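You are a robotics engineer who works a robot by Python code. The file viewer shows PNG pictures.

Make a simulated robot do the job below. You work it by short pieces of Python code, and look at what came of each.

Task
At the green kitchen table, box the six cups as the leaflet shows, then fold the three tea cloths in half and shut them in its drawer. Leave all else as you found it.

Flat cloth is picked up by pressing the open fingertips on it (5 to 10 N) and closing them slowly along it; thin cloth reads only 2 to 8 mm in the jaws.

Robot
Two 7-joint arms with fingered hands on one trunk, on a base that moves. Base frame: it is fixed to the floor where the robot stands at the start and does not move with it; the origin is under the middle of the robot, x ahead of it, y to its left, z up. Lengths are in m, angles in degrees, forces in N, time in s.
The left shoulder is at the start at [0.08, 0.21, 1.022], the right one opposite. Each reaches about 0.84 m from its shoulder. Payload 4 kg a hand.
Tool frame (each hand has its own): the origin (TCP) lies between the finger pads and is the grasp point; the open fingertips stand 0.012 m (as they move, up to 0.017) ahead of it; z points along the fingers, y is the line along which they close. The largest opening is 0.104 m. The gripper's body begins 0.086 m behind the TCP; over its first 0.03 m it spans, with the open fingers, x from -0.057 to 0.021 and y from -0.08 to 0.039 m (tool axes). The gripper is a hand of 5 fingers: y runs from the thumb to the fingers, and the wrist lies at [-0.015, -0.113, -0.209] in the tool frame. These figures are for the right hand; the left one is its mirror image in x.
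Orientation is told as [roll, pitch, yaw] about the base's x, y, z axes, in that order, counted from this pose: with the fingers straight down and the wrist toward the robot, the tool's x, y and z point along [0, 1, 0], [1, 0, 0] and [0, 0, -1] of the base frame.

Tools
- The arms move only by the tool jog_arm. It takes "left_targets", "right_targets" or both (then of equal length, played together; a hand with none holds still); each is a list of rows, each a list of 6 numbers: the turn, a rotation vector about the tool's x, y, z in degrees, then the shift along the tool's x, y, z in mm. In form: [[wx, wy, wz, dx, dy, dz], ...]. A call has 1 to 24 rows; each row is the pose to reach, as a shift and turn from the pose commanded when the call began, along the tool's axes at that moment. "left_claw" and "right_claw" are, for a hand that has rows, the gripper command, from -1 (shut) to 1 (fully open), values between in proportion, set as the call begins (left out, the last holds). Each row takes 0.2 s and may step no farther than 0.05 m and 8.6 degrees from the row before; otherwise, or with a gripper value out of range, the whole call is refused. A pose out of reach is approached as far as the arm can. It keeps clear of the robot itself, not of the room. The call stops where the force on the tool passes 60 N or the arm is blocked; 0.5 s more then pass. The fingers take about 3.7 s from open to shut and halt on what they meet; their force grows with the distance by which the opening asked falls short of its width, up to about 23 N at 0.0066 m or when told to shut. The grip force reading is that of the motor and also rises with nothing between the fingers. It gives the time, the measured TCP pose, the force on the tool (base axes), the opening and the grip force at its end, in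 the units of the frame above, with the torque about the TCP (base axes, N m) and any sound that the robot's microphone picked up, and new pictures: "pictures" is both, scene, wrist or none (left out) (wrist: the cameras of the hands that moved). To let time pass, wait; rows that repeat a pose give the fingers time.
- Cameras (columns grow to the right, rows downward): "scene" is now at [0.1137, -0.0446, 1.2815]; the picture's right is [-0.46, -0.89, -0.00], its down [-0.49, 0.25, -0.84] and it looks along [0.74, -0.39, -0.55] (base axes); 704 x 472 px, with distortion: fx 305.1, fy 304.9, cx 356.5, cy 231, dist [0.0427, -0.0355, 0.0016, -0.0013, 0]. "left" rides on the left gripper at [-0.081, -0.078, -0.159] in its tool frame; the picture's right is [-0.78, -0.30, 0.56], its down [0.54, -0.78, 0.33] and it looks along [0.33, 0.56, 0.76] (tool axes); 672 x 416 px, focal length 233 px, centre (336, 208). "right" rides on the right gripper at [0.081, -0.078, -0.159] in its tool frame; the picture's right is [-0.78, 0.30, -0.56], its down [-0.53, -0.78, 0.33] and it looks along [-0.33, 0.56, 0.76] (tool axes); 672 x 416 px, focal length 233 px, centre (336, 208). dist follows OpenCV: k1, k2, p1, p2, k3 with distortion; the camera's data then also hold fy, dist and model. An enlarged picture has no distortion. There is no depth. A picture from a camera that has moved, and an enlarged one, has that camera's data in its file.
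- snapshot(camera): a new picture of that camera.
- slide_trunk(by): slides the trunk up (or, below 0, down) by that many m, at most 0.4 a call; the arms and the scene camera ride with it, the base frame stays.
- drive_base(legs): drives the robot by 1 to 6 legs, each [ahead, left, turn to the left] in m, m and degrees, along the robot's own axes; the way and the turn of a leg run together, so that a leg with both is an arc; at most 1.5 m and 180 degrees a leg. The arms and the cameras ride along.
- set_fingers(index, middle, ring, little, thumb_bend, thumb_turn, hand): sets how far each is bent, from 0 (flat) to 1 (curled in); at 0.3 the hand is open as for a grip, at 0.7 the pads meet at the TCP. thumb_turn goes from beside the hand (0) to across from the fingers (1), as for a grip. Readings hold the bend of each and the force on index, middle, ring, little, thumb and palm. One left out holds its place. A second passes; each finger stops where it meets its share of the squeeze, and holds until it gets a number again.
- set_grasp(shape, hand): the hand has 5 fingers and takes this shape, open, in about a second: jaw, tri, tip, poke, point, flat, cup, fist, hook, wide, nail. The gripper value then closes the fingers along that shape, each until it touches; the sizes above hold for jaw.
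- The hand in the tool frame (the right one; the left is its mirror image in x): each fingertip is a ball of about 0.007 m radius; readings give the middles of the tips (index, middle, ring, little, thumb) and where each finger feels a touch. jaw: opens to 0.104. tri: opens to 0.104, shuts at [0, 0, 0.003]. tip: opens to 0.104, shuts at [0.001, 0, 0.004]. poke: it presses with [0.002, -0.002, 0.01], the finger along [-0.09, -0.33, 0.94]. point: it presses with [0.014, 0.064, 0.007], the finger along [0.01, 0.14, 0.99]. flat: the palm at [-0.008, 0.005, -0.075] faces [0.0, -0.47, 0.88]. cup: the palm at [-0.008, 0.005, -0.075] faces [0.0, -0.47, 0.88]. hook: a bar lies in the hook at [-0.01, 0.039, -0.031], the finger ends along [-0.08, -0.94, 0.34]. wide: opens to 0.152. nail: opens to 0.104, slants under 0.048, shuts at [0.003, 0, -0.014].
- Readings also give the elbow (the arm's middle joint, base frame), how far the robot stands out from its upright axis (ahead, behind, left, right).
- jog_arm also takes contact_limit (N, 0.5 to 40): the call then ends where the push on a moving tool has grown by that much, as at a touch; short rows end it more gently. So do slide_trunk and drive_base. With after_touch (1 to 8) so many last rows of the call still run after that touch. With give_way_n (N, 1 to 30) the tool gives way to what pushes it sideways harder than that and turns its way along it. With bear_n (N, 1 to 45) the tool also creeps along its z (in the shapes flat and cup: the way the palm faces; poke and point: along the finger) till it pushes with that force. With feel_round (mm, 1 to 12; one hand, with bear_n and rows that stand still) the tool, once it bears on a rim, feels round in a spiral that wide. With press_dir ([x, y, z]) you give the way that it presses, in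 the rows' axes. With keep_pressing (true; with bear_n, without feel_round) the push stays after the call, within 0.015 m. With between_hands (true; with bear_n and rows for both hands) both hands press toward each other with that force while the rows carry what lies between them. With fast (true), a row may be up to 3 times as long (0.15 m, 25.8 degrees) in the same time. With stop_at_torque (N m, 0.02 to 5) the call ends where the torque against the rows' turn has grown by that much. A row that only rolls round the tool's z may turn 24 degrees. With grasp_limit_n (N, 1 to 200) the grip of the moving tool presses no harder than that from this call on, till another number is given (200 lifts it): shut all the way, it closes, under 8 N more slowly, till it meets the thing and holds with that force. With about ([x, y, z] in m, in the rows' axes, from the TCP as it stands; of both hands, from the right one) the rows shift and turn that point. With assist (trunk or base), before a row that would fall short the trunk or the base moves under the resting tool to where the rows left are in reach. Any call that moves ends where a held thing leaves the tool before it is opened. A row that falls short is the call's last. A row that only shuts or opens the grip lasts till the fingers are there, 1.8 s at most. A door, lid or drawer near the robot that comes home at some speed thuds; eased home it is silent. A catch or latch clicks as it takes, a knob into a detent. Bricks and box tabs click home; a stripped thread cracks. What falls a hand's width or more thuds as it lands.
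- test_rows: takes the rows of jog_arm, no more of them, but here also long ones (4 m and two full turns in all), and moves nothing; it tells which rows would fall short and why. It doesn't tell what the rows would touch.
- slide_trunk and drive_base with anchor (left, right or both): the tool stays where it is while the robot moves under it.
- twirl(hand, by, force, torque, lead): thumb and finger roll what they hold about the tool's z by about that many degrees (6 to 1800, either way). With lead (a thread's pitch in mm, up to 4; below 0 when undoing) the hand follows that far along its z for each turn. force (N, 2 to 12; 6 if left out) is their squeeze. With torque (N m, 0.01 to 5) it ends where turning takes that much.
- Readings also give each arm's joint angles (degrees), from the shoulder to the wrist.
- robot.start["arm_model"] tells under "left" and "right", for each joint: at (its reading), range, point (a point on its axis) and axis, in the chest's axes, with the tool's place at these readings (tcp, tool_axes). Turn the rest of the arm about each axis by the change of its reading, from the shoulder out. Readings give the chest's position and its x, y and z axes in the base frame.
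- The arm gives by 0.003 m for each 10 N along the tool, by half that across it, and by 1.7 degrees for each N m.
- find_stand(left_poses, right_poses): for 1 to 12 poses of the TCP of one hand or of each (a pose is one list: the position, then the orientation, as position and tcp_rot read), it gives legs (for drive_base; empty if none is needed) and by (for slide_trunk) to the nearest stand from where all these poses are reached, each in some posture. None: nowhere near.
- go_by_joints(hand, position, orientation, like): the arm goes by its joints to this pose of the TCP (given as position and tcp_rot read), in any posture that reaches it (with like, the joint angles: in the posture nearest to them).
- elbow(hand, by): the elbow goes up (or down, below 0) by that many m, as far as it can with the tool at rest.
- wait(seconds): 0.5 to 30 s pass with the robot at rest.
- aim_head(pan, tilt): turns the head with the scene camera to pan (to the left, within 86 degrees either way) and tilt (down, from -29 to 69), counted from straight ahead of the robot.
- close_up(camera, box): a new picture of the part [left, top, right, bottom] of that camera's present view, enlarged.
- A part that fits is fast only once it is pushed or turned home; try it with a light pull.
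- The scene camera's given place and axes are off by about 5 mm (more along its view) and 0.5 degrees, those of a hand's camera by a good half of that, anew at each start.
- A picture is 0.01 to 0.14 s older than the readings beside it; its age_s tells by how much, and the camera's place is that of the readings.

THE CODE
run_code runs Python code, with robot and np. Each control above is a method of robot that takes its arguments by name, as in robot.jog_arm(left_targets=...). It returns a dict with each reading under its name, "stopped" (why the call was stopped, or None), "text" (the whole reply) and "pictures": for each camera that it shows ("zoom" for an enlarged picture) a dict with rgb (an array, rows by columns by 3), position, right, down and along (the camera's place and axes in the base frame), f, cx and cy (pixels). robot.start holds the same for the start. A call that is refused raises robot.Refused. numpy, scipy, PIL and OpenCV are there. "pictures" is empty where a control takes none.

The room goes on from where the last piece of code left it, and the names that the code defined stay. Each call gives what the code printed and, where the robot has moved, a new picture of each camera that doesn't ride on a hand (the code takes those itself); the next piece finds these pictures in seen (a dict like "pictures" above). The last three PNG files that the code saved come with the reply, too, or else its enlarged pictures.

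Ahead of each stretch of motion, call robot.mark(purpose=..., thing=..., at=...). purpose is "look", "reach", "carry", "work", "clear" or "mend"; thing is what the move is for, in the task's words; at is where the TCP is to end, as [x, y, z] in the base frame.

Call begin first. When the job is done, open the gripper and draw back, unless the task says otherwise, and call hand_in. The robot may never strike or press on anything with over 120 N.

Request:
begin()

```text
The code runs in /workdir/runs/start0.
time: 0.0
left_position: [0.4278, 0.0146, 0.8091]
left_tcp_rot: [0.0, 0.0, 0.0]
left_contact_force: [0.0, 0.0, 0.0]
left_torque: [0.0, 0.0, 0.0]
left_gripper_width: 0.1037
left_grasp_force: 0.0
left_shape: jaw
left_bend: [0.3, 0.3, 0.3, 0.3, 0.3, 0.97]
left_finger forces: [0.1, 0.0, 0.1, 0.1, 0.0, 0.1]
left_fingertips: [[-0.0052, 0.0575, 0.0035], [0.011, 0.0584, 0.0038], [0.0278, 0.0595, 0.0002], [0.0427, 0.0572, -0.0186], [-0.0002, -0.0589, 0.0021]]
left_joint angles: [-76.6, 43.7, 48.7, 114.0, -47.0, -98.2, -0.5]
left_elbow: [0.111, 0.014, 0.796]
right_position: [0.412, -0.4502, 0.8317]
right_tcp_rot: [0.1, 0.0, -0.1]
right_contact_force: [0.0, 0.0, 0.0]
right_torque: [0.0, 0.0, 0.0]
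right_gripper_width: 0.1037
right_grasp_force: 0.0
right_shape: jaw
right_bend: [0.3, 0.3, 0.3, 0.3, 0.3, 0.97]
right_finger forces: [0.1, 0.0, 0.0, 0.0, 0.1, 0.0]
right_fingertips: [[0.0062, 0.0578, 0.0029], [-0.0113, 0.059, 0.0039], [-0.0281, 0.0594, -0.0009], [-0.0425, 0.057, -0.0191], [-0.0006, -0.0597, 0.0019]]
right_joint angles: [82.7, 50.9, -43.7, 104.8, 56.6, -98.2, -8.9]
right_elbow: [0.095, -0.434, 0.822]
trunk travel left (down, up): [-0.397, 0.443]
robot x, y, heading: [-0.0039, -0.001, -0.1]
stands out: [0.5, 0.27, 0.29, 0.51]
chest position: [0.0017, -0.0017, 1.0221]
chest axes: [[1.0, 0.0, -0.0017], [0.0, 1.0, 0.0017], [0.0017, -0.0017, 1.0]]
head pan, tilt: [-27.5, 33.2]
at 0 s; pictures: scene
```

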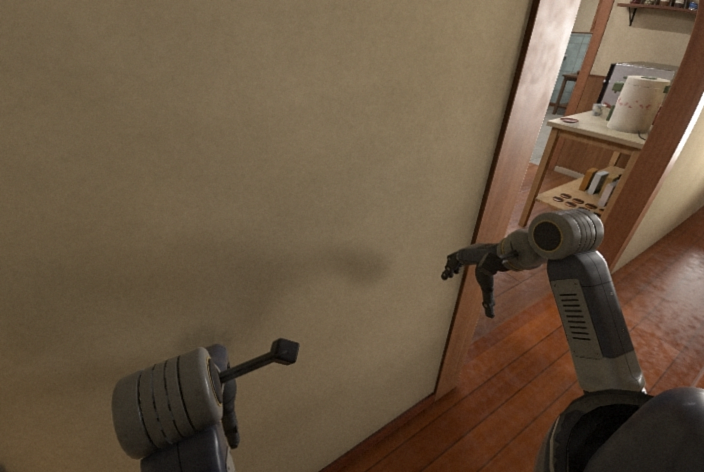

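```python
import numpy as np, cv2, json
from PIL import Image
print({k:(v if k not in('pictures',) else None) for k,v in robot.start.items()})
p=robot.start['pictures']['scene']
print({k:v for k,v in p.items() if k!='rgb'})
robot.mark(purpose="look",thing="green kitchen table",at=[0.41,-0.45,0.83])
PICS={}
def save(p,name,scale=1):
    im=Image.fromarray(np.asarray(p['rgb']).astype(np.uint8))
    if scale!=1: im=im.resize((int(im.width*scale),int(im.height*scale)),Image.LANCZOS)
    im.save(name+'.png'); PICS[name]=p
r=robot.aim_head(pan=-75,tilt=15); save(r['pictures']['scene'],'h_r',1.5)
r=robot.aim_head(pan=75,tilt=15); save(r['pictures']['scene'],'h_l',1.5)
print(r['text'])
```

```text
{'stopped': None, 'text': 'time: 0.0\nleft_position: [0.4278, 0.0146, 0.8091]\nleft_tcp_rot: [0.0, 0.0, 0.0]\nleft_contact_force: [0.0, 0.0, 0.0]\nleft_torque: [0.0, 0.0, 0.0]\nleft_gripper_width: 0.1037\nleft_grasp_force: 0.0\nleft_shape: jaw\nleft_bend: [0.3, 0.3, 0.3, 0.3, 0.3, 0.97]\nleft_finger forces: [0.1, 0.0, 0.1, 0.1, 0.0, 0.1]\nleft_fingertips: [[-0.0052, 0.0575, 0.0035], [0.011, 0.0584, 0.0038], [0.0278, 0.0595, 0.0002], [0.0427, 0.0572, -0.0186], [-0.0002, -0.0589, 0.0021]]\nleft_joint angles: [-76.6, 43.7, 48.7, 114.0, -47.0, -98.2, -0.5]\nleft_elbow: [0.111, 0.014, 0.796]\nright_position: [0.412, -0.4502, 0.8317]\nright_tcp_rot: [0.1, 0.0, -0.1]\nright_contact_force: [0.0, 0.0, 0.0]\nright_torque: [0.0, 0.0, 0.0]\nright_gripper_width: 0.1037\nright_grasp_force: 0.0\nright_shape: jaw\nright_bend: [0.3, 0.3, 0.3, 0.3, 0.3, 0.97]\nright_finger forces: [0.1, 0.0, 0.0, 0.0, 0.1, 0.0]\nright_fingertips: [[0.0062, 0.0578, 0.0029], [-0.0113, 0.059, 0.0039], [-0.0281, 0.0594, -0.0009], [-0.0425, 0.057, -0.0191], [-0.0006, -0.0597, 0.0019]]\nright_joint angles: [82.7, 50.9, -43.7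, 104.8, 56.6, -98.2, -8.9]\nright_elbow: [0.095, -0.434, 0.822]\ntrunk travel left (down, up): [-0.397, 0.443]\nrobot x, y, heading: [-0.0039, -0.001, -0.1]\nstands out: [0.5, 0.27, 0.29, 0.51]\nchest position: [0.0017, -0.0017, 1.0221]\nchest axes: [[1.0, 0.0, -0.0017], [0.0, 1.0, 0.0017], [0.0017, -0.0017, 1.0]]\nhead pan, tilt: [-27.5, 33.2]', 'time': 0.0, 'left_position': [0.4278, 0.0146, 0.8091], 'left_tcp_rot': [0.0, 0.0, 0.0], 'left_contact_force': [0.0, 0.0, 0.0], 'left_torque': [0.0, 0.0, 0.0], 'left_gripper_width': 0.1037, 'left_grasp_force': 0.0, 'left_shape': 'jaw', 'left_bend': [0.3, 0.3, 0.3, 0.3, 0.3, 0.97], 'left_finger forces': [0.1, 0.0, 0.1, 0.1, 0.0, 0.1], 'left_fingertips': [[-0.0052, 0.0575, 0.0035], [0.011, 0.0584, 0.0038], [0.0278, 0.0595, 0.0002], [0.0427, 0.0572, -0.0186], [-0.0002, -0.0589, 0.0021]], 'left_joint angles': [-76.6, 43.7, 48.7, 114.0, -47.0, -98.2, -0.5], 'left_elbow': [0.111, 0.014, 0.796], 'right_position': [0.412, -0.4502, 0.8317], 'right_tcp_rot': [0.1, 0.0, -0.1], 'right_contact_force': [0.0, 0.0, 0.0], 'right_torque': [0.0, 0.0, 0.0], 'right_gripper_width': 0.1037, 'right_grasp_force': 0.0, 'right_shape': 'jaw', 'right_bend': [0.3, 0.3, 0.3, 0.3, 0.3, 0.97], 'right_finger forces': [0.1, 0.0, 0.0, 0.0, 0.1, 0.0], 'right_fingertips': [[0.0062, 0.0578, 0.0029], [-0.0113, 0.059, 0.0039], [-0.0281, 0.0594, -0.0009], [-0.0425, 0.057, -0.0191], [-0.0006, -0.0597, 0.0019]], 'right_joint angles': [82.7, 50.9, -43.7, 104.8, 56.6, -98.2, -8.9], 'right_elbow': [0.095, -0.434, 0.822], 'trunk travel left (down, up)': [-0.397, 0.443], 'robot x, y, heading': [-0.0039, -0.001, -0.1], 'stands out': [0.5, 0.27, 0.29, 0.51], 'chest position': [0.0017, -0.0017, 1.0221], 'chest axes': [[1.0, 0.0, -0.0017], [0.0, 1.0, 0.0017], [0.0017, -0.0017, 1.0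]], 'head pan, tilt': [-27.5, 33.2], 'pictures': None, 'arm_model': {'left': {'at': [-76.58, 43.72, 48.71, 113.99, -47.03, -98.18, -0.48], 'range': [[-107.0, 107.0], [-66.0, 124.0], [-147.0, 147.0], [2.0, 147.0], [-164.0, 164.0], [-115.0, 115.0], [-172.0, 172.0]], 'point': [[0.0782, 0.2119, 0.0699], [0.0783, 0.2118, -0.0001], [0.0928, 0.1511, -0.0651], [0.1099, 0.0155, -0.2257], [0.1676, 0.0311, -0.1479], [0.3109, 0.0331, -0.0028], [0.3532, 0.0329, -0.0585]], 'axis': [[-0.0017, 0.0017, 1.0], [-0.9727, -0.232, -0.0012], [-0.1616, 0.6734, 0.7214], [-0.5167, -0.6805, 0.5196], [-0.7025, -0.01, -0.7116], [0.0059, -0.9999, 0.0082], [-0.6045, 0.0029, 0.7966]], 'slides': [False, False, False, False, False, False, False], 'tcp': [0.425, 0.0174, -0.2116], 'tool_axes': [[0.0007, 1.0, -0.0032], [1.0, -0.0007, 0.0033], [0.0033, -0.0032, -1.0]]}, 'right': {'at': [82.74, 50.9, -43.7, 104.84, 56.62, -98.25, -8.94], 'range': [[-107.0, 107.0], [-66.0, 124.0], [-147.0, 147.0], [2.0, 147.0], [-164.0, 164.0], [-115.0, 115.0], [-172.0, 172.0]], 'point': [[0.0782, -0.2081, 0.0706], [0.0783, -0.2082, 0.0006], [0.0872, -0.2776, -0.056], [0.0932, -0.4322, -0.1994], [0.1539, -0.4303, -0.1224], [0.295, -0.4618, 0.0214], [0.3373, -0.4619, -0.0343]], 'axis': [[0.0017, -0.0017, -1.0], [-0.992, -0.1264, -0.0014], [0.0991, -0.7709, -0.6292], [-0.663, -0.5227, 0.536], [0.6919, -0.1543, 0.7053], [-0.126, -0.9877, -0.0925], [0.6043, -0.0025, -0.7968]], 'slides': [False, False, False, False, False, False, False], 'tcp': [0.4092, -0.4473, -0.1874], 'tool_axes': [[0.0022, 1.0, -0.0014], [1.0, -0.0022, 0.0031], [0.0031, -0.0014, -1.0]]}}}
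{'position': array([ 0.1137, -0.0446,  1.2815]), 'right': array([-4.619e-01, -8.869e-01, -7.000e-04]), 'down': array([-0.4874,  0.2545, -0.8352]), 'along': array([ 0.741 , -0.3854, -0.5499]), 'f': 305.1, 'cx': 356.5, 'cy': 231.0, 'fy': 304.9, 'dist': array([ 0.0427, -0.0355,  0.0016, -0.0013,  0.    ]), 'model': 'radial', 'age_s': 0.041}
time: 4.3
left_position: [0.428, 0.0147, 0.8091]
left_tcp_rot: [0.1, 0.1, 0.0]
left_contact_force: [-0.8, 0.1, -0.3]
left_torque: [-0.07, -0.05, -0.06]
left_gripper_width: 0.1037
left_grasp_force: 0.1
left_shape: jaw
left_bend: [0.3, 0.3, 0.3, 0.3, 0.3, 0.97]
left_finger forces: [0.1, 0.1, 0.1, 0.0, 0.0, 0.0]
left_fingertips: [[-0.0052, 0.0575, 0.0035], [0.011, 0.0584, 0.0038], [0.0278, 0.0595, 0.0002], [0.0427, 0.0572, -0.0186], [-0.0002, -0.0589, 0.0021]]
left_joint angles: [-76.5, 43.8, 48.7, 113.9, -47.1, -98.2, -0.5]
left_elbow: [0.112, 0.014, 0.796]
right_position: [0.4121, -0.4503, 0.8317]
right_tcp_rot: [0.2, 0.1, -0.1]
right_contact_force: [-0.2, 0.0, 0.4]
right_torque: [0.01, 0.02, -0.03]
right_gripper_width: 0.1037
right_grasp_force: 0.0
right_shape: jaw
right_bend: [0.3, 0.3, 0.3, 0.3, 0.3, 0.97]
right_finger forces: [0.1, 0.0, 0.1, 0.1, 0.1, 0.0]
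right_fingertips: [[0.0062, 0.0578, 0.0029], [-0.0113, 0.059, 0.0039], [-0.0281, 0.0594, -0.0009], [-0.0425, 0.057, -0.0191], [-0.0006, -0.0597, 0.0019]]
right_joint angles: [82.7, 51.0, -43.7, 104.7, 56.7, -98.3, -8.9]
right_elbow: [0.095, -0.434, 0.822]
trunk travel left (down, up): [-0.397, 0.443]
robot x, y, heading: [-0.0039, -0.001, -0.1]
stands out: [0.5, 0.27, 0.29, 0.51]
chest position: [0.0017, -0.0017, 1.0221]
chest axes: [[1.0, 0.0, -0.0016], [0.0, 1.0, 0.0017], [0.0016, -0.0017, 1.0]]
head pan, tilt: [75.0, 15.1]
at 4 s; pictures: scene, h_r.png, h_l.png
```

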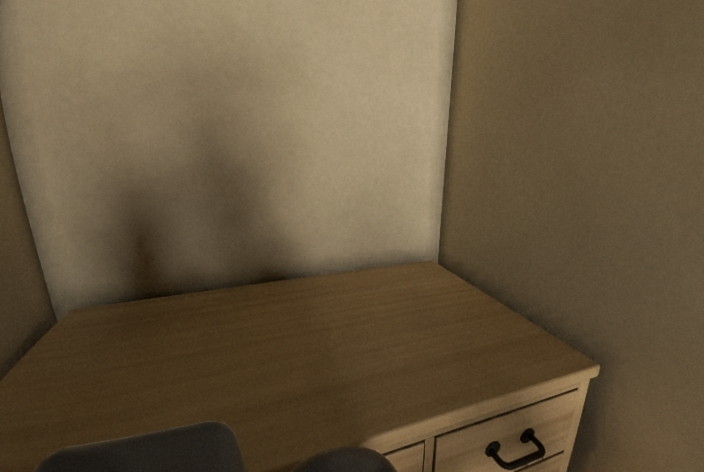

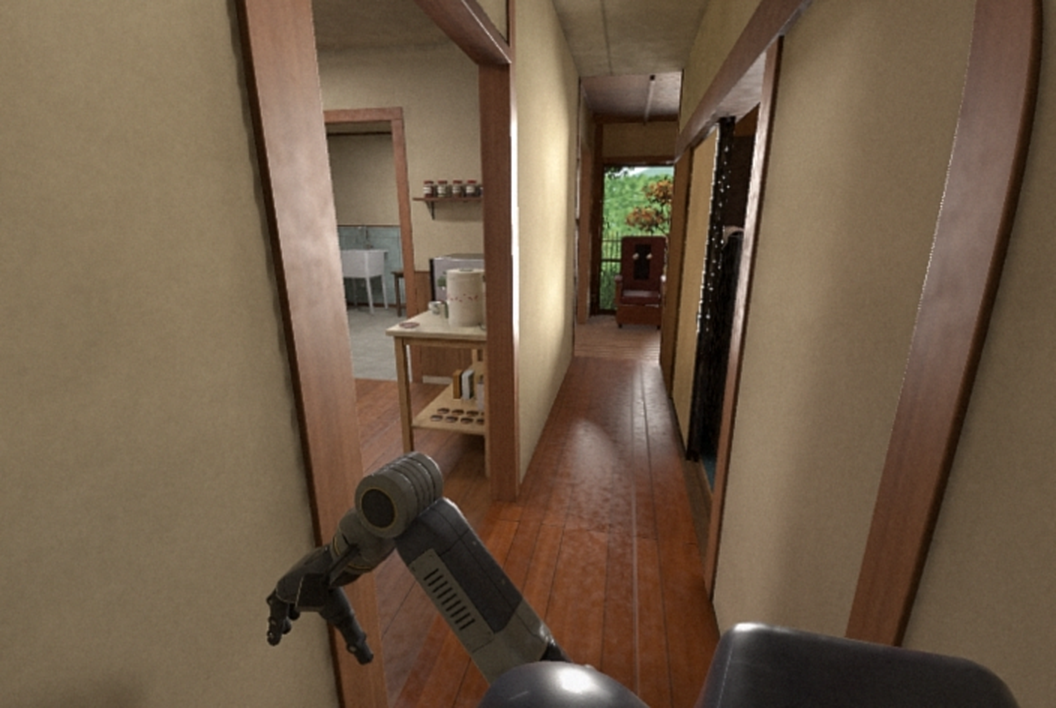

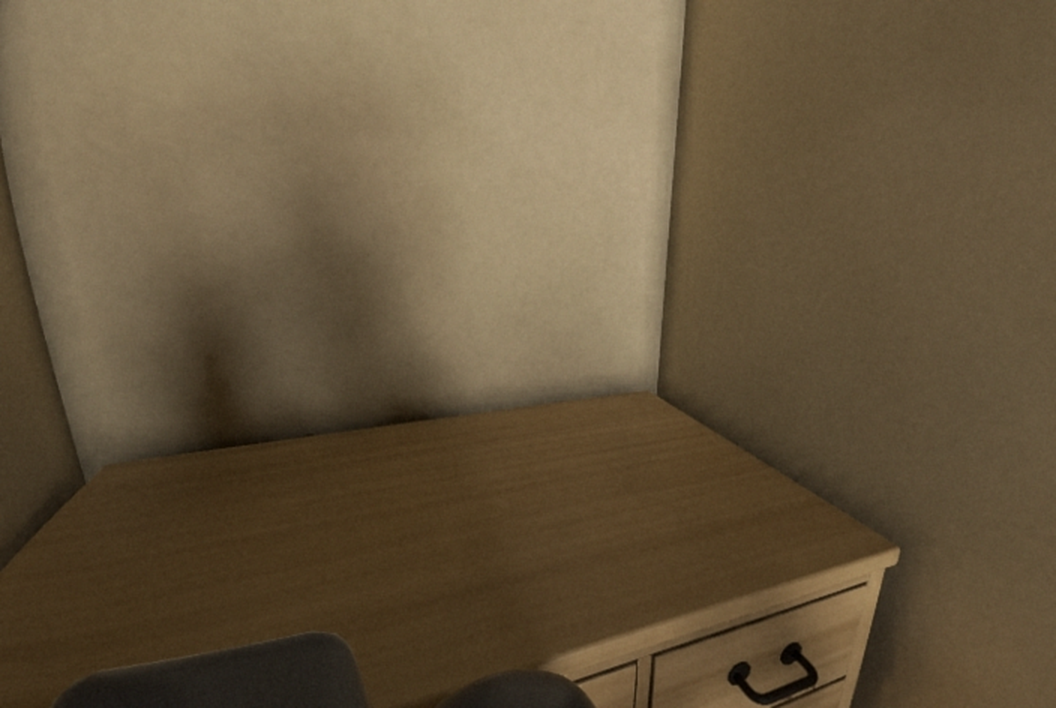

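```python
def KD(p):
    K=np.array([[p['f'],0,p['cx']],[0,p.get('fy',p['f']),p['cy']],[0,0,1.]])
    D=np.array(p['dist'],float) if p.get('dist') is not None else np.zeros(5)
    return K,D
def ray(p,u,v):
    K,D=KD(p)
    x,y=cv2.undistortPointsIter(np.array([[[u,v]]],float),K,D,None,None,(cv2.TERM_CRITERIA_COUNT|cv2.TERM_CRITERIA_EPS,50,1e-9))[0,0]
    d=np.array(p['right'])*x+np.array(p['down'])*y+np.array(p['along'])
    return np.array(p['position'],float),d/np.linalg.norm(d)
def hit(p,u,v,z=0.,ax=2):
    o,d=ray(p,u,v); return o+d*(z-o[ax])/d[ax]
def proj(p,P):
    K,D=KD(p); P=np.atleast_2d(np.array(P,float))-np.array(p['position'])
    Q=np.stack([P@np.array(p['right']),P@np.array(p['down']),P@np.array(p['along'])],1)
    uv,_=cv2.projectPoints(Q,np.zeros(3),np.zeros(3),K,D); return uv[:,0,:]
def tri(obs):
    A=np.zeros((3,3));b=np.zeros(3);R=[]
    for p,u,v in obs:
        o,d=ray(p,u,v);M=np.eye(3)-np.outer(d,d);A+=M;b+=M@o;R.append((o,M))
    X=np.linalg.solve(A,b); return X,[float(np.linalg.norm(M@(X-o))) for o,M in R]
np.set_printoptions(precision=4,suppress=True,linewidth=150)
p0=robot.start['pictures']['scene']; pr=PICS['h_r']; pl=PICS['h_l']
for n,uv in [('wall base',(330,469)),('jamb',(435,398)),('jamb2',(457,389)),('far wall',(612,271)),('farwall',(700,208))]:
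    print(n,hit(p0,*uv))
for n,uv in [('far jamb L',(492,500)),('far jamb R',(517,501)),('wall L far',(574,358)),('wall R',(718,630)),('wall R2',(706,592)),('wall R3',(687,458)),('wall R4',(660,365)),('cart leg',(408,455)),('cart leg2',(488,477))]:
    print(n,hit(pr,uv[0]/1.5,uv[1]/1.5))
```

```text
wall base [ 0.5505 -0.1682  0.    ]
jamb [ 0.5739 -0.6506  0.    ]
jamb2 [ 0.5608 -0.7583  0.    ]
far wall [ 0.6886 -2.1643  0.    ]
farwall [ 0.785  -3.7742  0.    ]
far jamb L [ 0.7638 -1.947   0.    ]
far jamb R [ 0.6435 -1.9702  0.    ]
wall L far [ 0.8055 -4.4397  0.    ]
wall R [-0.2146 -1.4518  0.    ]
wall R2 [-0.1907 -1.6128  0.    ]
wall R3 [-0.1768 -2.6282  0.    ]
wall R4 [-0.0244 -4.4258  0.    ]
cart leg [ 1.3897 -2.2444  0.    ]
cart leg2 [ 0.8561 -2.1375  0.    ]
at 4 s; pictures: none, as the robot has not moved
```

```python
for n,uv in [('corner L',(86,485)),('corner R',(657,392)),('desk FR',(898,550)),('desk BL',(105,465))]:
    o,d=ray(pl,uv[0]/1.5,uv[1]/1.5); print(n,o,d, o+d*(0.52-o[0])/d[0] if d[0]>0 else None)
robot.mark(purpose="look",thing="the way to the kitchen",at=[0.41,-0.45,0.83])
r=robot.aim_head(pan=-80,tilt=35); save(r['pictures']['scene'],'h_r2',2)
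z=robot.close_up(camera='scene',box=[190,0,430,160]); save(z['pictures']['zoom'],'z1')
```

```text
corner L [0.0571 0.0914 1.312 ] [-0.4973  0.7786 -0.3827] None
corner R [0.0571 0.0914 1.312 ] [ 0.4806  0.8076 -0.3417] [0.52   0.8693 0.9829]
desk FR [0.0571 0.0914 1.312 ] [ 0.7271  0.461  -0.5087] [0.52   0.3849 0.9882]
desk BL [0.0571 0.0914 1.312 ] [-0.4785  0.7997 -0.3627] None
at 7 s; pictures: scene, h_r2.png, z1.png
```

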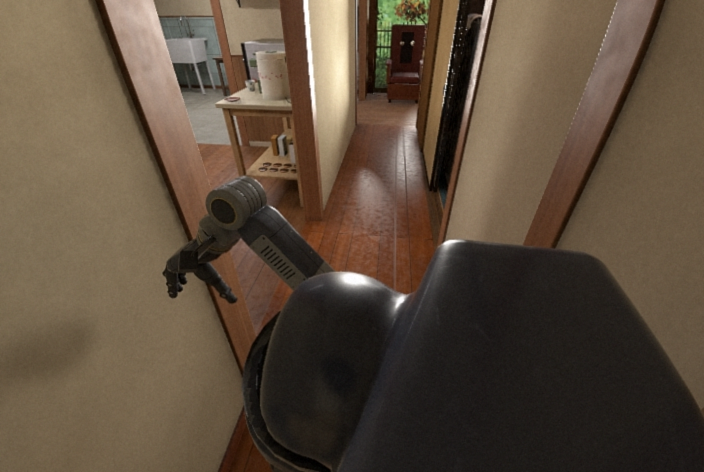

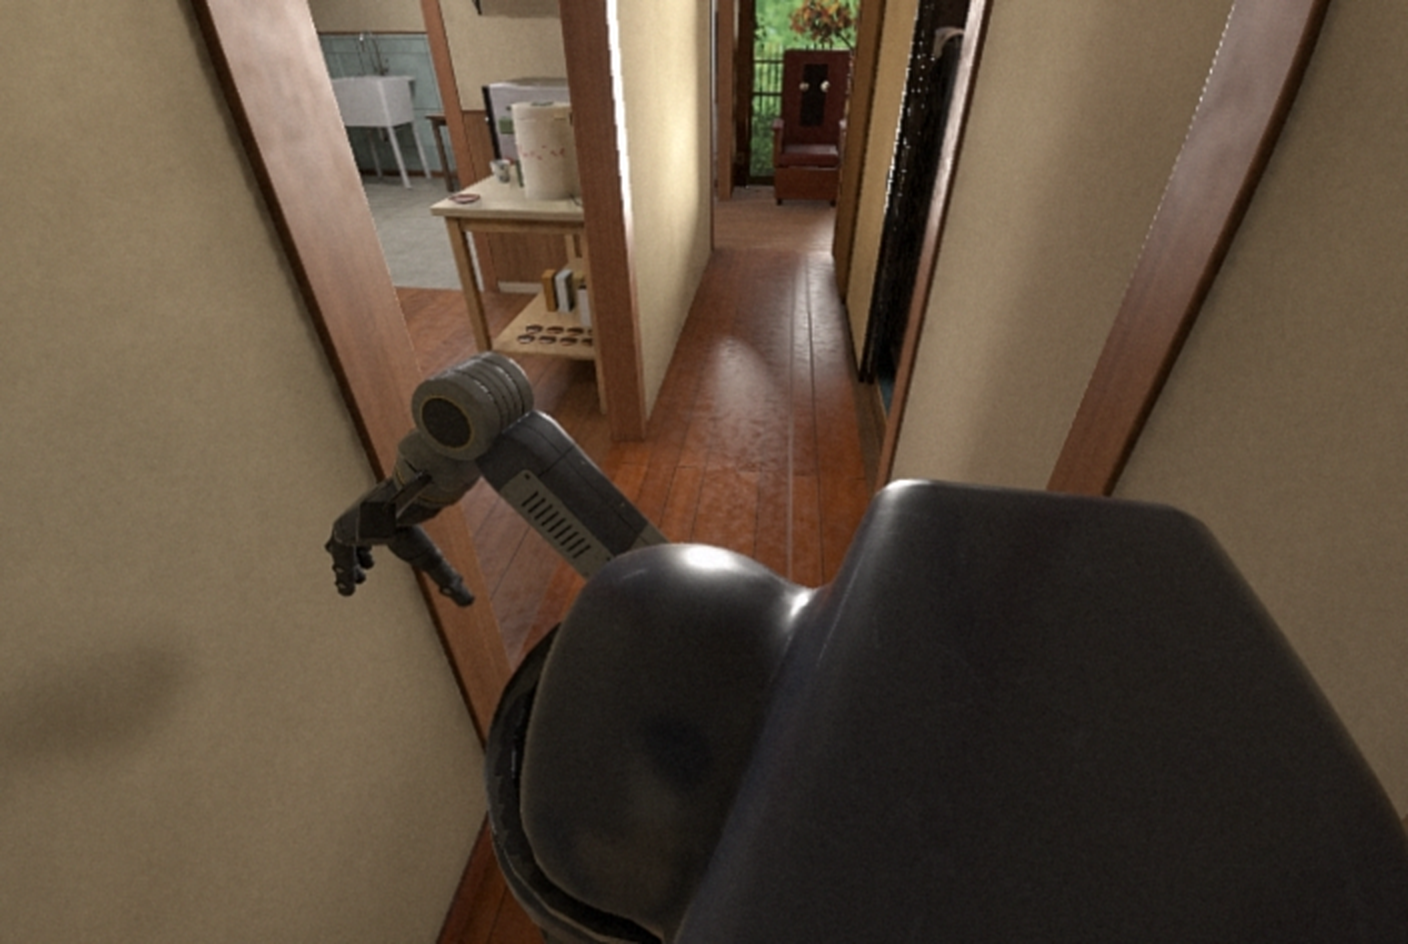

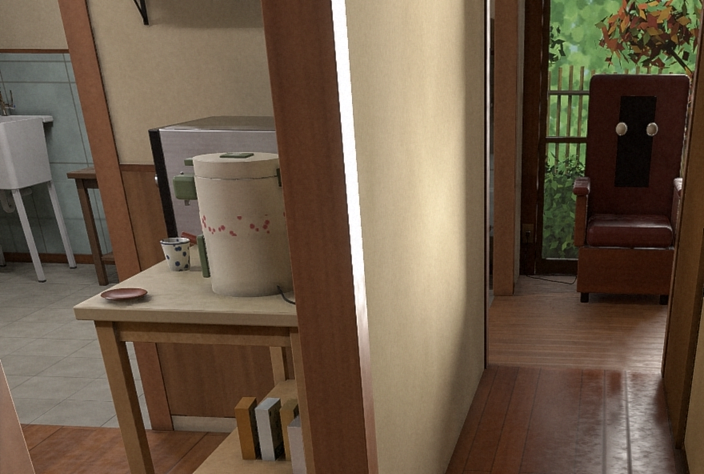

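```python
p2=PICS['h_r2']
for n,uv in [('wallA near',(439,942)),('wallA near2',(486,822)),('far jamb L',(611,441)),('far jamb R',(644,440)),('wallA2',(650,418)),('wall L far',(714,250)),('wall R2',(877,470)),('wall R3',(862,381)),('wall R4',(832,252)),('wallR5',(843,302)),('cart leg2',(604,414)),('door2 L',(398,287)),('door2 R',(482,291))]:
    print(n,hit(p2,uv[0]/2,uv[1]/2))
for n,uv in [('post L',(1050,488)),('post L up',(1233,3)),('post R',(1110,494)),('post R up',(1330,3)),('jambB',(890,478)),('jambB up',(992,3))]:
    o,d=ray(p2,uv[0]/2,uv[1]/2); print(n,o,d/np.hypot(d[0],d[1]))
from scipy.spatial.transform import Rotation as Rot
R0=np.array([[0,1,0],[1,0,0],[0,0,-1.]]).T
def Rof(rpy): return Rot.from_euler('xyz',rpy,degrees=True).as_matrix()@R0
def rpyof(R): return Rot.from_matrix(R@R0.T).as_euler('xyz',degrees=True)
print(robot.test_rows(left_targets=[[0,0,0,130,-120,0]],right_targets=[[0,0,0,270,-110,0]])['text'])
```

```text
wallA near [ 0.5742 -0.3984  0.    ]
wallA near2 [ 0.5869 -0.5937  0.    ]
far jamb L [ 0.7703 -1.95    0.    ]
far jamb R [ 0.6483 -1.9789  0.    ]
wallA2 [ 0.6677 -2.1415  0.    ]
wall L far [ 0.8137 -4.4783  0.    ]
wall R2 [-0.2225 -1.9356  0.    ]
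wall R3 [-0.185  -2.6204 -0.    ]
wall R4 [-0.0175 -4.5772  0.    ]
wallR5 [-0.0979 -3.5987  0.    ]
cart leg2 [ 0.8606 -2.1389  0.    ]
door2 L [ 2.5515 -3.3578  0.    ]
door2 R [ 2.0288 -3.3889  0.    ]
post L [ 0.0479 -0.0918  1.2787] [-0.4169 -0.9089 -0.6312]
post L up [ 0.0479 -0.0918  1.2787] [-0.4138 -0.9104  0.0324]
post R [ 0.0479 -0.0918  1.2787] [-0.4892 -0.8722 -0.6053]
post R up [ 0.0479 -0.0918  1.2787] [-0.4944 -0.8692  0.0409]
jambB [ 0.0479 -0.0918  1.2787] [-0.1711 -0.9853 -0.6988]
jambB up [ 0.0479 -0.0918  1.2787] [-0.1733 -0.9849  0.0275]
left hand would fall short: row 1 (row 1: the arm would meet the robot's body; short by 0.025 m and 0.0 degrees; the last pose is in reach with the trunk moved by -0.1 m; with assist the robot looks for a place from which the rows are in reach)
right hand would fall short: row 1 (row 1: the arm would meet the robot's body; short by 0.073 m and 0.0 degrees; the last pose is in reach with the trunk moved by -0.1 m; with assist the robot looks for a place from which the rows are in reach)
left fingertips at the last pose, as now bent (base frame): [[0.365, 0.14, 0.806], [0.366, 0.157, 0.805], [0.367, 0.174, 0.809], [0.364, 0.189, 0.828], [0.248, 0.146, 0.807]]
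right fingertips at the last pose, as now bent (base frame): [[0.36, -0.173, 0.83], [0.361, -0.19, 0.829], [0.361, -0.207, 0.833], [0.359, -0.222, 0.852], [0.243, -0.179, 0.831]]
at 7 s; pictures: scene
```

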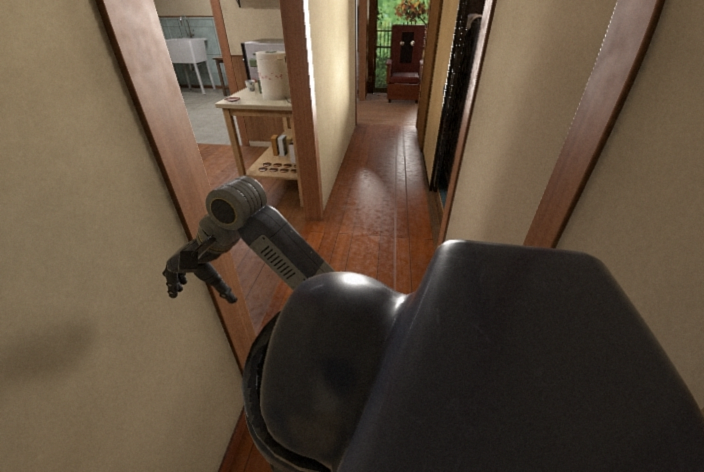

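```python
from scipy.spatial.transform import Slerp
S=dict(robot.start)
def upd(r):
    for k,v in r.items():
        if k not in('pictures','text'): S[k]=v
    return r
def pose(h): return np.array(S[h+'_position'],float),Rof(S[h+'_tcp_rot'])
def brief(r=None,hands=('left','right')):
    if r is not None and r.get('stopped'): print('STOPPED:',r['stopped'])
    for h in hands:
        print(h,'p',S[h+'_position'],'rot',S[h+'_tcp_rot'],'F',S[h+'_contact_force'],'w',S[h+'_gripper_width'],'gf',S[h+'_grasp_force'],'ff',S.get(h+'_finger forces'))
    if r is not None:
        known=set(robot.start.keys())
        for l in r['text'].split('\n'):
            if l.split(':')[0] not in known: print('  >',l)
def status():
    print('t',S['time'],'base',S['robot x, y, heading'],'out',S['stands out'],'chest',S['chest position'],'trunk',S['trunk travel left (down, up)'],'head',S['head pan, tilt'])
def path(start,wps,step=0.04,dstep=7.5,n=None):
    """polyline through wps [(p,R)], corners rounded by sampling; returns list of (p,R)"""
    P=[start[0]]+[np.array(w[0],float) for w in wps]; Rs=[start[1]]+[w[1] for w in wps]
    L=[max(np.linalg.norm(P[i+1]-P[i])/step,np.degrees(Rot.from_matrix(Rs[i].T@Rs[i+1]).magnitude())/dstep,1e-6) for i in range(len(wps))]
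    c=np.concatenate([[0],np.cumsum(L)])
    N=n or max(1,int(np.ceil(c[-1]-1e-9)))
    sl=Slerp(c,Rot.from_matrix(np.array(Rs)))
    out=[]
    for s in np.linspace(0,c[-1],N+1)[1:]:
        s=min(s,c[-1])
        out.append((np.array([np.interp(s,c,[q[k] for q in P]) for k in range(3)]),sl(s).as_matrix()))
    return out
def torows(start,ps):
    p0,Ra=start
    return [list(np.round(np.concatenate([Rot.from_matrix(Ra.T@R).as_rotvec(degrees=True),Ra.T@(p-p0)*1000]),3).astype(float)) for p,R in ps]
def plan(left=None,right=None,step=0.04,dstep=7.5,hold=0):
    W={h:w for h,w in(('left',left),('right',right)) if w is not None}
    N=max(len(path(pose(h),w,step,dstep)) for h,w in W.items())
    out={}
    for h,w in W.items():
        ps=path(pose(h),w,step,dstep,N); out[h]=ps+[ps[-1]]*hold
    return out
def test(left=None,right=None,step=0.04,dstep=7.5):
    pl=plan(left,right,step,dstep); kw={}
    for h,ps in pl.items():
        if len(ps)>24: ps=[ps[int(round(i))] for i in np.linspace(0,len(ps)-1,24)]
        kw[h+'_targets']=torows(pose(h),ps)
    t=robot.test_rows(**kw)['text']
    print('\n'.join(l for l in t.split('\n') if 'fingertips at' not in l))
def go(left=None,right=None,step=0.04,dstep=7.5,hold=0,quiet=False,**kw):
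    pl=plan(left,right,step,dstep,hold); N=len(next(iter(pl.values())))
    nch=int(np.ceil(N/24)); idx=np.array_split(np.arange(N),nch)
    for j,ii in enumerate(idx):
        k=dict(kw)
        if j<nch-1: k.pop('pictures',None)
        for h,ps in pl.items(): k[h+'_targets']=torows(pose(h),[ps[i] for i in ii])
        r=upd(robot.jog_arm(**k))
        if r.get('stopped'): break
    if not quiet: brief(r,tuple(pl.keys()))
    return r
upd(r)
D0=Rof([0,0,0])
for x,y,z in[(0.37,0.2,0.85),(0.35,0.2,0.88),(0.33,0.2,0.86)]:
    print(x,y,z); test(left=[((x,y,z),D0)],right=[((x,-y,z),D0)])
```

```text
0.37 0.2 0.85
every row is in reach
0.35 0.2 0.88
every row is in reach
0.33 0.2 0.86
left hand would fall short: row 7 (row 7: the arm would meet the robot's body; short by 0.009 m and 0.0 degrees; the last pose is in reach with the trunk moved by -0.05 m; with assist the robot looks for a place from which the rows are in reach)
right hand would fall short: row 7 (row 7: the arm would meet the robot's body; short by 0.008 m and 0.0 degrees; the last pose is in reach with the trunk moved by -0.05 m; with assist the robot looks for a place from which the rows are in reach)
at 7 s; pictures: scene
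```

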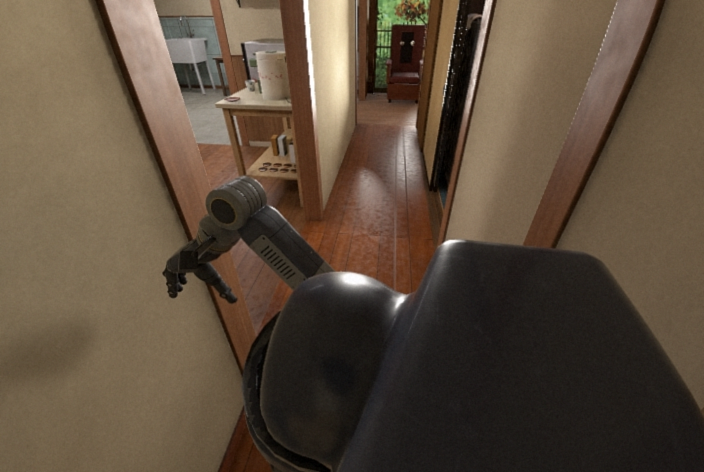

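```python
robot.mark(purpose="clear",thing="hands drawn in for the narrow corridor",at=[0.36,-0.2,0.88])
r=go(left=[((0.36,0.15,0.88),D0)],right=[((0.36,-0.2,0.88),D0)]); status(); print(S['left_elbow'],S['right_elbow'])
```

```text
left p [0.3593, 0.1502, 0.8794] rot [0.0, -0.1, 0.0] F [0.8, -0.8, -0.7] w 0.1037 gf 0.1 ff [0.0, 0.1, 0.0, 0.0, 0.1, 0.0]
right p [0.3598, -0.1989, 0.8801] rot [0.0, 0.0, -0.2] F [0.1, 1.1, -0.8] w 0.1037 gf 0.1 ff [0.1, 0.0, 0.1, 0.1, 0.1, 0.0]
  > left joints allow a turn about the tool's z of: [50.0, -140.0]
  > right joints allow a turn about the tool's z of: [30.0, -180.0]
t 9.7 base [-0.0039, -0.001, -0.1] out [0.44, 0.27, 0.29, 0.56] chest [0.0018, -0.0014, 1.0229] trunk [-0.397, 0.443] head [-80.0, 35.0]
[0.16, -0.053, 0.901] [0.187, -0.488, 0.985]
at 10 s; pictures: scene
```

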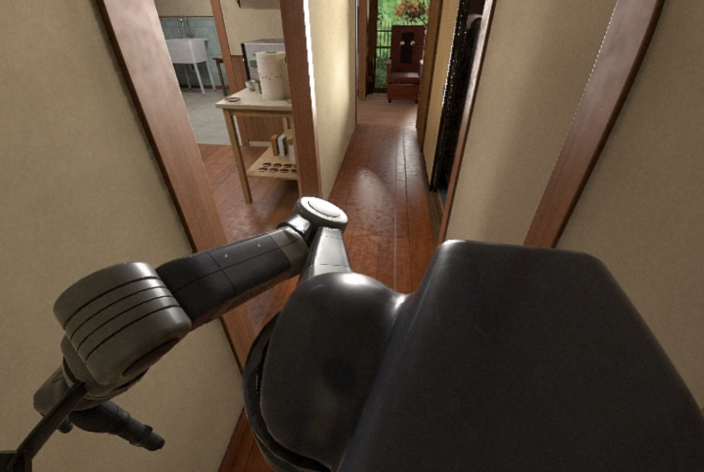

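```python
robot.mark(purpose="look",thing="green kitchen table (drive to the kitchen doorway)",at=[0.47,-1.4,0.88])
r=upd(robot.drive_base(legs=[[0.03,-0.12,3.3],[0.0,-1.1,0]])); brief(r); status()
r=upd(robot.aim_head(pan=0,tilt=20)); save(r['pictures']['scene'],'d0',2)
```

```text
left p [0.4524, -1.0709, 0.8795] rot [-0.1, -0.1, 3.7] F [-0.1, -0.1, -1.0] w 0.1037 gf 0.1 ff [0.1, 0.0, 0.0, 0.0, 0.0, 0.0]
right p [0.4751, -1.4183, 0.8805] rot [0.0, 0.0, 3.6] F [0.6, 0.3, -0.2] w 0.1037 gf 0.1 ff [0.0, 0.0, 0.1, 0.0, 0.0, 0.0]
t 16.8 base [0.1072, -1.246, 3.9] out [0.44, 0.27, 0.29, 0.56] chest [0.1049, -1.2451, 1.0229] trunk [-0.398, 0.442] head [-80.0, 35.0]
at 19 s; pictures: scene, d0.png
```

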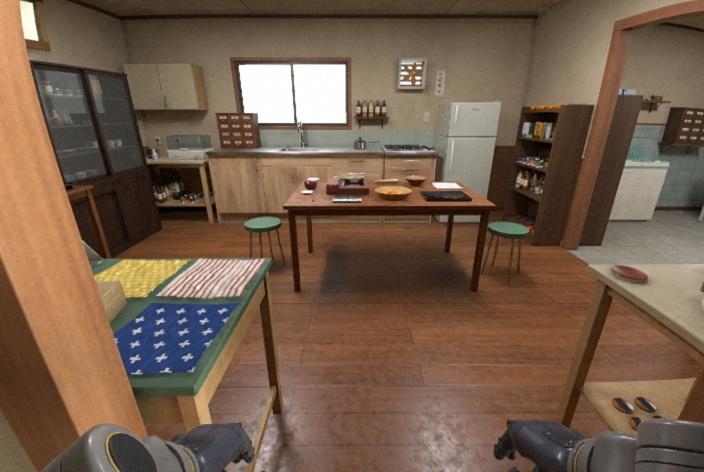

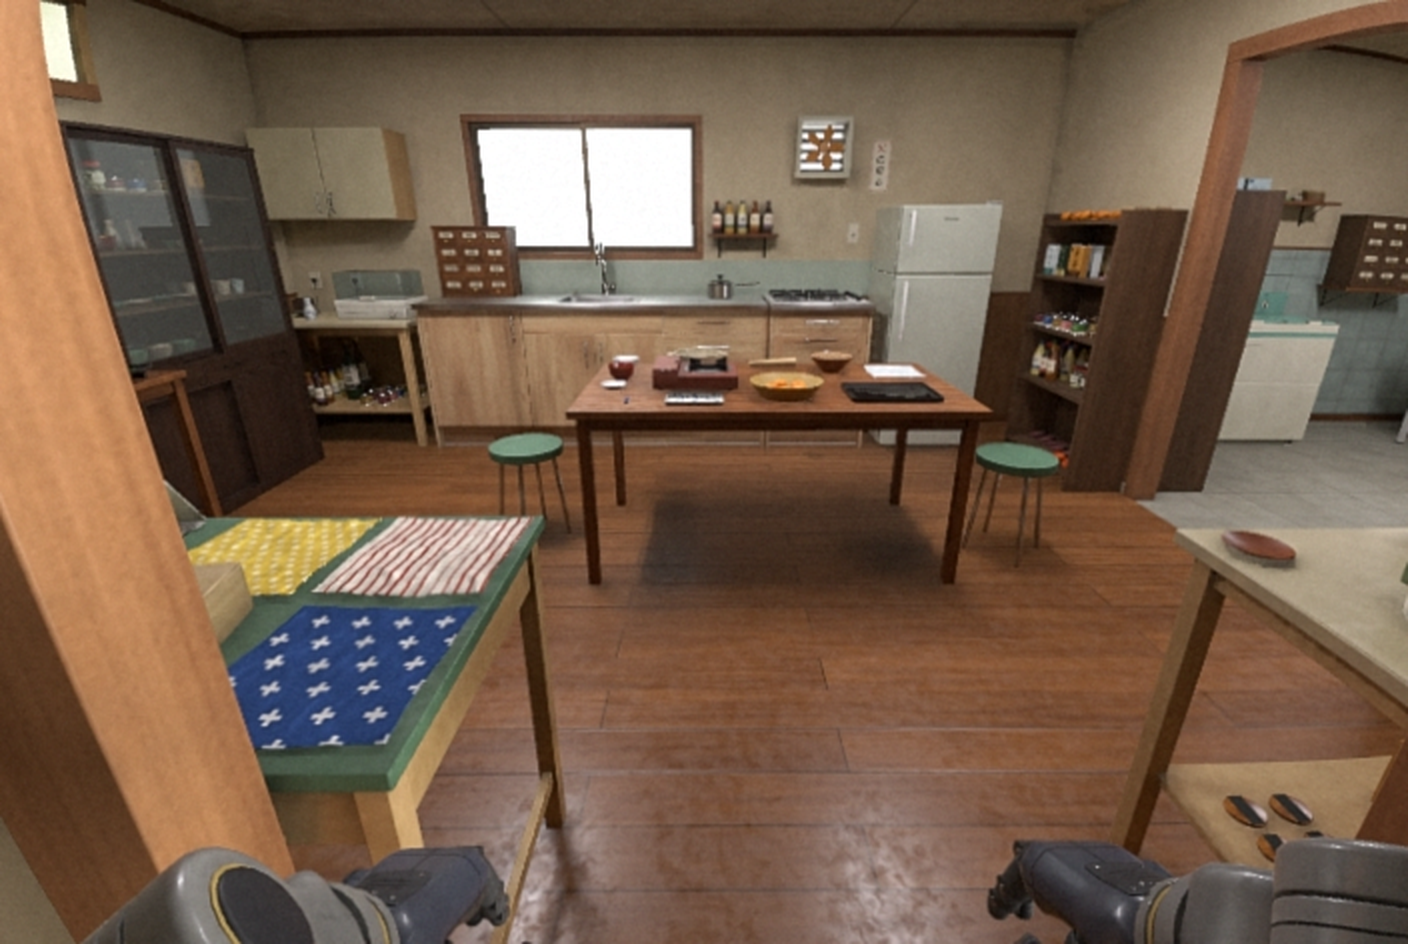

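```python
p=PICS['d0']; print(p['position'])
for n,uv in [('table leg',(555,828)),('dining leg L',(595,584)),('dining leg R',(949,583)),('stool',(568,532)),('stool b',(505,520)),('cabinet',(323,458)),('cabinet2',(222,515)),('cart leg',(1125,855))]:
    print(n,hit(p,uv[0]/2,uv[1]/2))
for z in(0.7,0.75,0.8,0.85):
    print(z,[hit(p,u/2,v/2,z)[:2] for u,v in[(543,517),(388,773),(205,518),(1177,530)]])
```

```text
[ 0.2317 -1.2378  1.3042]
table leg [ 1.2762 -0.7998  0.    ]
dining leg L [ 2.3422 -0.6289  0.    ]
dining leg R [ 2.4386 -2.0485  0.    ]
stool [ 2.7924 -0.3882  0.    ]
stool b [ 2.9055 -0.0418  0.    ]
cabinet [3.732 1.439 0.   ]
cabinet2 [2.8898 1.3859 0.    ]
cart leg [ 1.2867 -2.0985  0.    ]
0.7 [array([ 1.4907, -0.7648]), array([ 0.7763, -0.8129]), array([1.4455, 0.0037]), array([ 1.5128, -2.1767])]
0.75 [array([ 1.3865, -0.8039]), array([ 0.7313, -0.8481]), array([ 1.345, -0.099]), array([ 1.4068, -2.099 ])]
0.8 [array([ 1.2823, -0.8431]), array([ 0.6862, -0.8833]), array([ 1.2446, -0.2018]), array([ 1.3008, -2.0213])]
0.85 [array([ 1.1781, -0.8822]), array([ 0.6411, -0.9184]), array([ 1.1441, -0.3045]), array([ 1.1948, -1.9436])]
at 19 s; pictures: none, as the robot has not moved
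```

```python
robot.mark(purpose="reach",thing="green kitchen table",at=[1.95,-0.8,0.88])
r=upd(robot.drive_base(legs=[[0.25,-0.07,0],[1.15,0,0],[0.28,0.0,65]])); brief(r); status()
r=upd(robot.aim_head(pan=62,tilt=32)); save(r['pictures']['scene'],'d1',2)
```

```text
left p [1.7111, -0.6795, 0.88] rot [0.0, -0.1, 69.2] F [-0.7, -1.2, -0.6] w 0.1037 gf 0.0 ff [0.0, 0.2, 0.0, 0.0, 0.0, 0.1]
right p [2.0366, -0.8031, 0.8807] rot [0.0, -0.1, 69.0] F [-0.9, -0.2, -0.3] w 0.1037 gf 0.1 ff [0.0, 0.0, 0.0, 0.0, 0.1, 0.0]
t 29.6 base [1.7192, -1.0664, 69.4] out [0.44, 0.27, 0.29, 0.56] chest [1.725, -1.0676, 1.0229] trunk [-0.398, 0.442] head [-0.1, 20.0]
at 31 s; pictures: scene, d1.png
```

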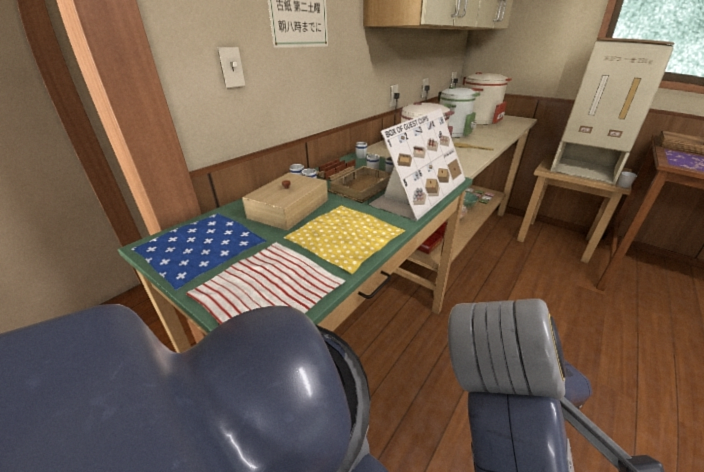

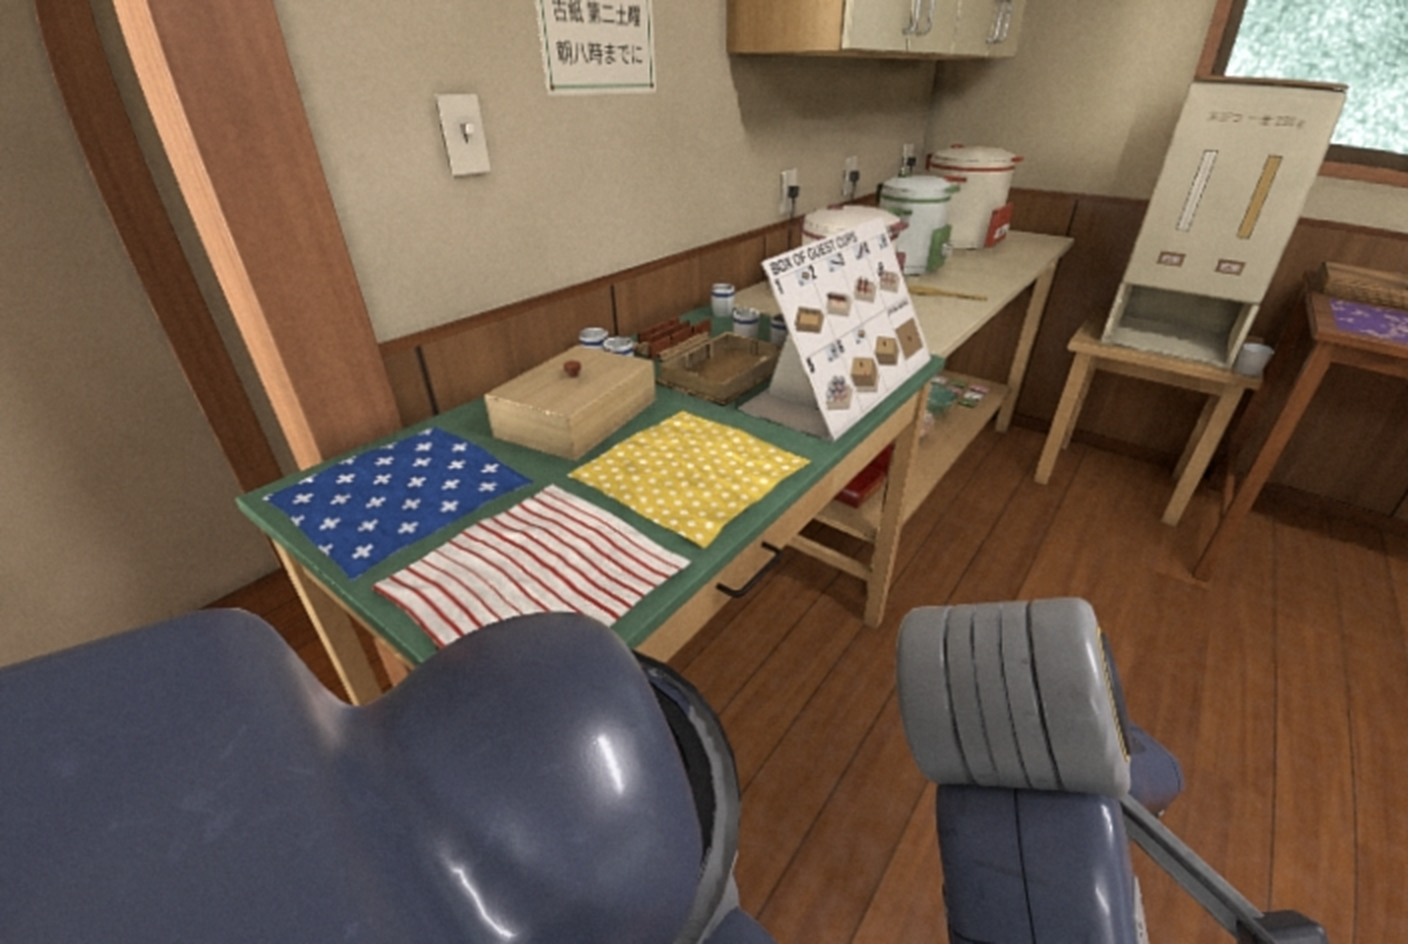

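```python
p1=PICS['d1']
def zoom(box,name,cam='scene'):
    z=robot.close_up(camera=cam,box=[int(b) for b in box])['pictures']['zoom']; save(z,name); return z
zoom([370,100,490,220],'z_leaf'); zoom([280,130,410,220],'z_parts'); zoom([230,150,350,235],'z_box')
print(tri([(p,388/2,773/2),(p1,237/2,498/2)]))
print(tri([(p,477/2,607/2),(p1,354/2,577/2)]))
print(tri([(p,302/2,606/2),(p1,533/2,481/2)]))
print(tri([(p,397/2,517/2),(p1,691/2,563/2)]))
print(hit(p1,874/2,627/2))
for z in(.76,.78):
    print([hit(p1,u/2,v/2,z) for u,v in[(237,498),(943,357),(620,632),(836,440),(690,312)]])
```

```text
(array([ 0.7015, -0.8723,  0.7827]), [0.0009807378331339143, 0.0009807378331339062])
(array([ 0.9977, -0.8363,  0.7859]), [0.00021971107452003544, 0.00021971107451973704])
(array([ 0.984 , -0.5792,  0.7872]), [0.0017085353482956516, 0.0017085353482956694])
(array([ 1.2822, -0.5587,  0.7904]), [0.004316672268006484, 0.004316672268006637])
[1.221 0.223 0.   ]
[array([ 0.6585, -0.8689,  0.76  ]), array([1.2169, 0.3319, 0.76  ]), array([ 1.2794, -0.6754,  0.76  ]), array([ 1.234, -0.144,  0.76 ]), array([0.5759, 0.194 , 0.76  ])]
[array([ 0.6973, -0.8727,  0.78  ]), array([1.2344, 0.2823, 0.78  ]), array([ 1.2945, -0.6866,  0.78  ]), array([ 1.2508, -0.1754,  0.78  ]), array([0.6179, 0.1497, 0.78  ])]
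at 31 s; pictures: z_leaf.png, z_parts.png, z_box.png
```

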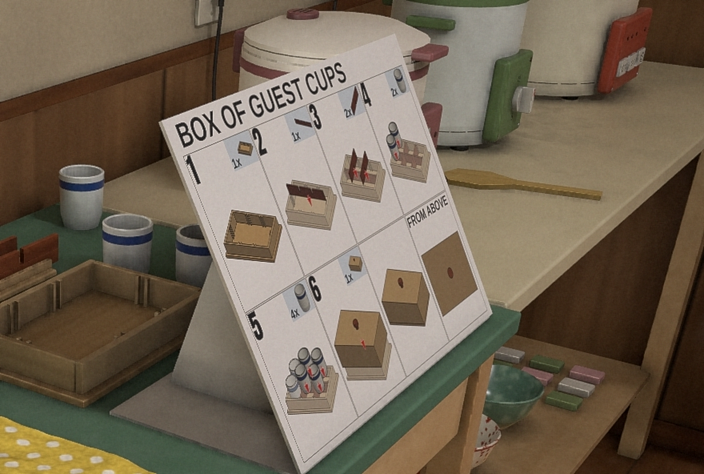

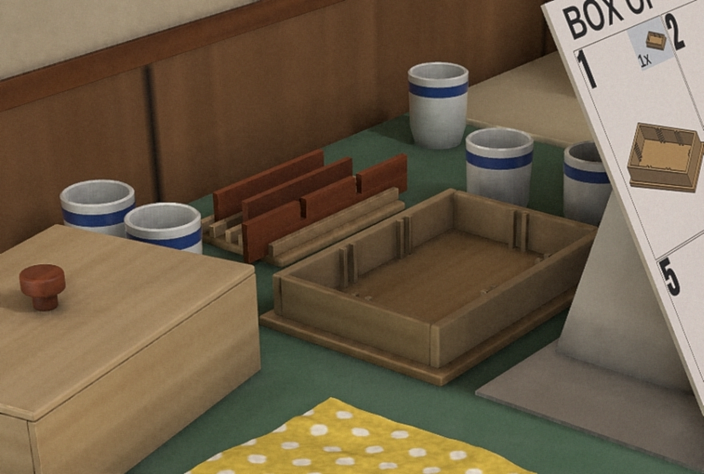

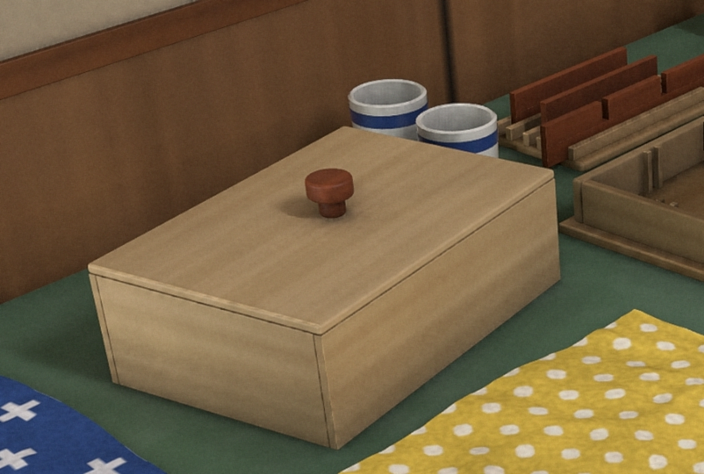

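```python
def legto(a,b):
    th=np.radians(a[2]); dth=np.radians((b[2]-a[2]+180)%360-180)
    d=np.array([[np.cos(th),np.sin(th)],[-np.sin(th),np.cos(th)]])@(np.array(b[:2])-np.array(a[:2]))
    if abs(dth)>1e-6:
        V=np.array([[np.sin(dth),-(1-np.cos(dth))],[1-np.cos(dth),np.sin(dth)]])/dth
        d=np.linalg.solve(V,d)
    return [float(d[0]),float(d[1]),float(np.degrees(dth))]
def drive(*goals,**kw):
    a=list(S['robot x, y, heading']); legs=[]
    for g in goals: legs.append(legto(a,g)); a=g
    r=upd(robot.drive_base(legs=legs,**kw)); brief(r); status(); return r
robot.mark(purpose="reach",thing="green kitchen table",at=[1.42,0.0,1.03])
r=upd(robot.slide_trunk(by=0.15))
r=drive((1.72,-0.5,90),(1.77,-0.2,183.6))
r=upd(robot.aim_head(pan=0,tilt=40)); save(r['pictures']['scene'],'t0',2)
```

```text
left p [1.4225, -0.3747, 1.0297] rot [0.0, -0.1, -175.4] F [0.1, 0.3, 0.0] w 0.1037 gf 0.2 ff [0.0, 0.0, 0.0, 0.1, 0.0, 0.0]
right p [1.3943, -0.0283, 1.0307] rot [0.0, 0.0, -175.5] F [-0.1, 0.1, -1.1] w 0.1037 gf 0.0 ff [0.0, 0.0, 0.0, 0.1, 0.0, 0.0]
  > cut short: leg 2
t 41.4 base [1.7691, -0.1997, -175.4] out [0.44, 0.27, 0.29, 0.56] chest [1.7668, -0.1958, 1.1724] trunk [-0.547, 0.293] head [62.0, 32.0]
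at 43 s; pictures: scene, t0.png
```

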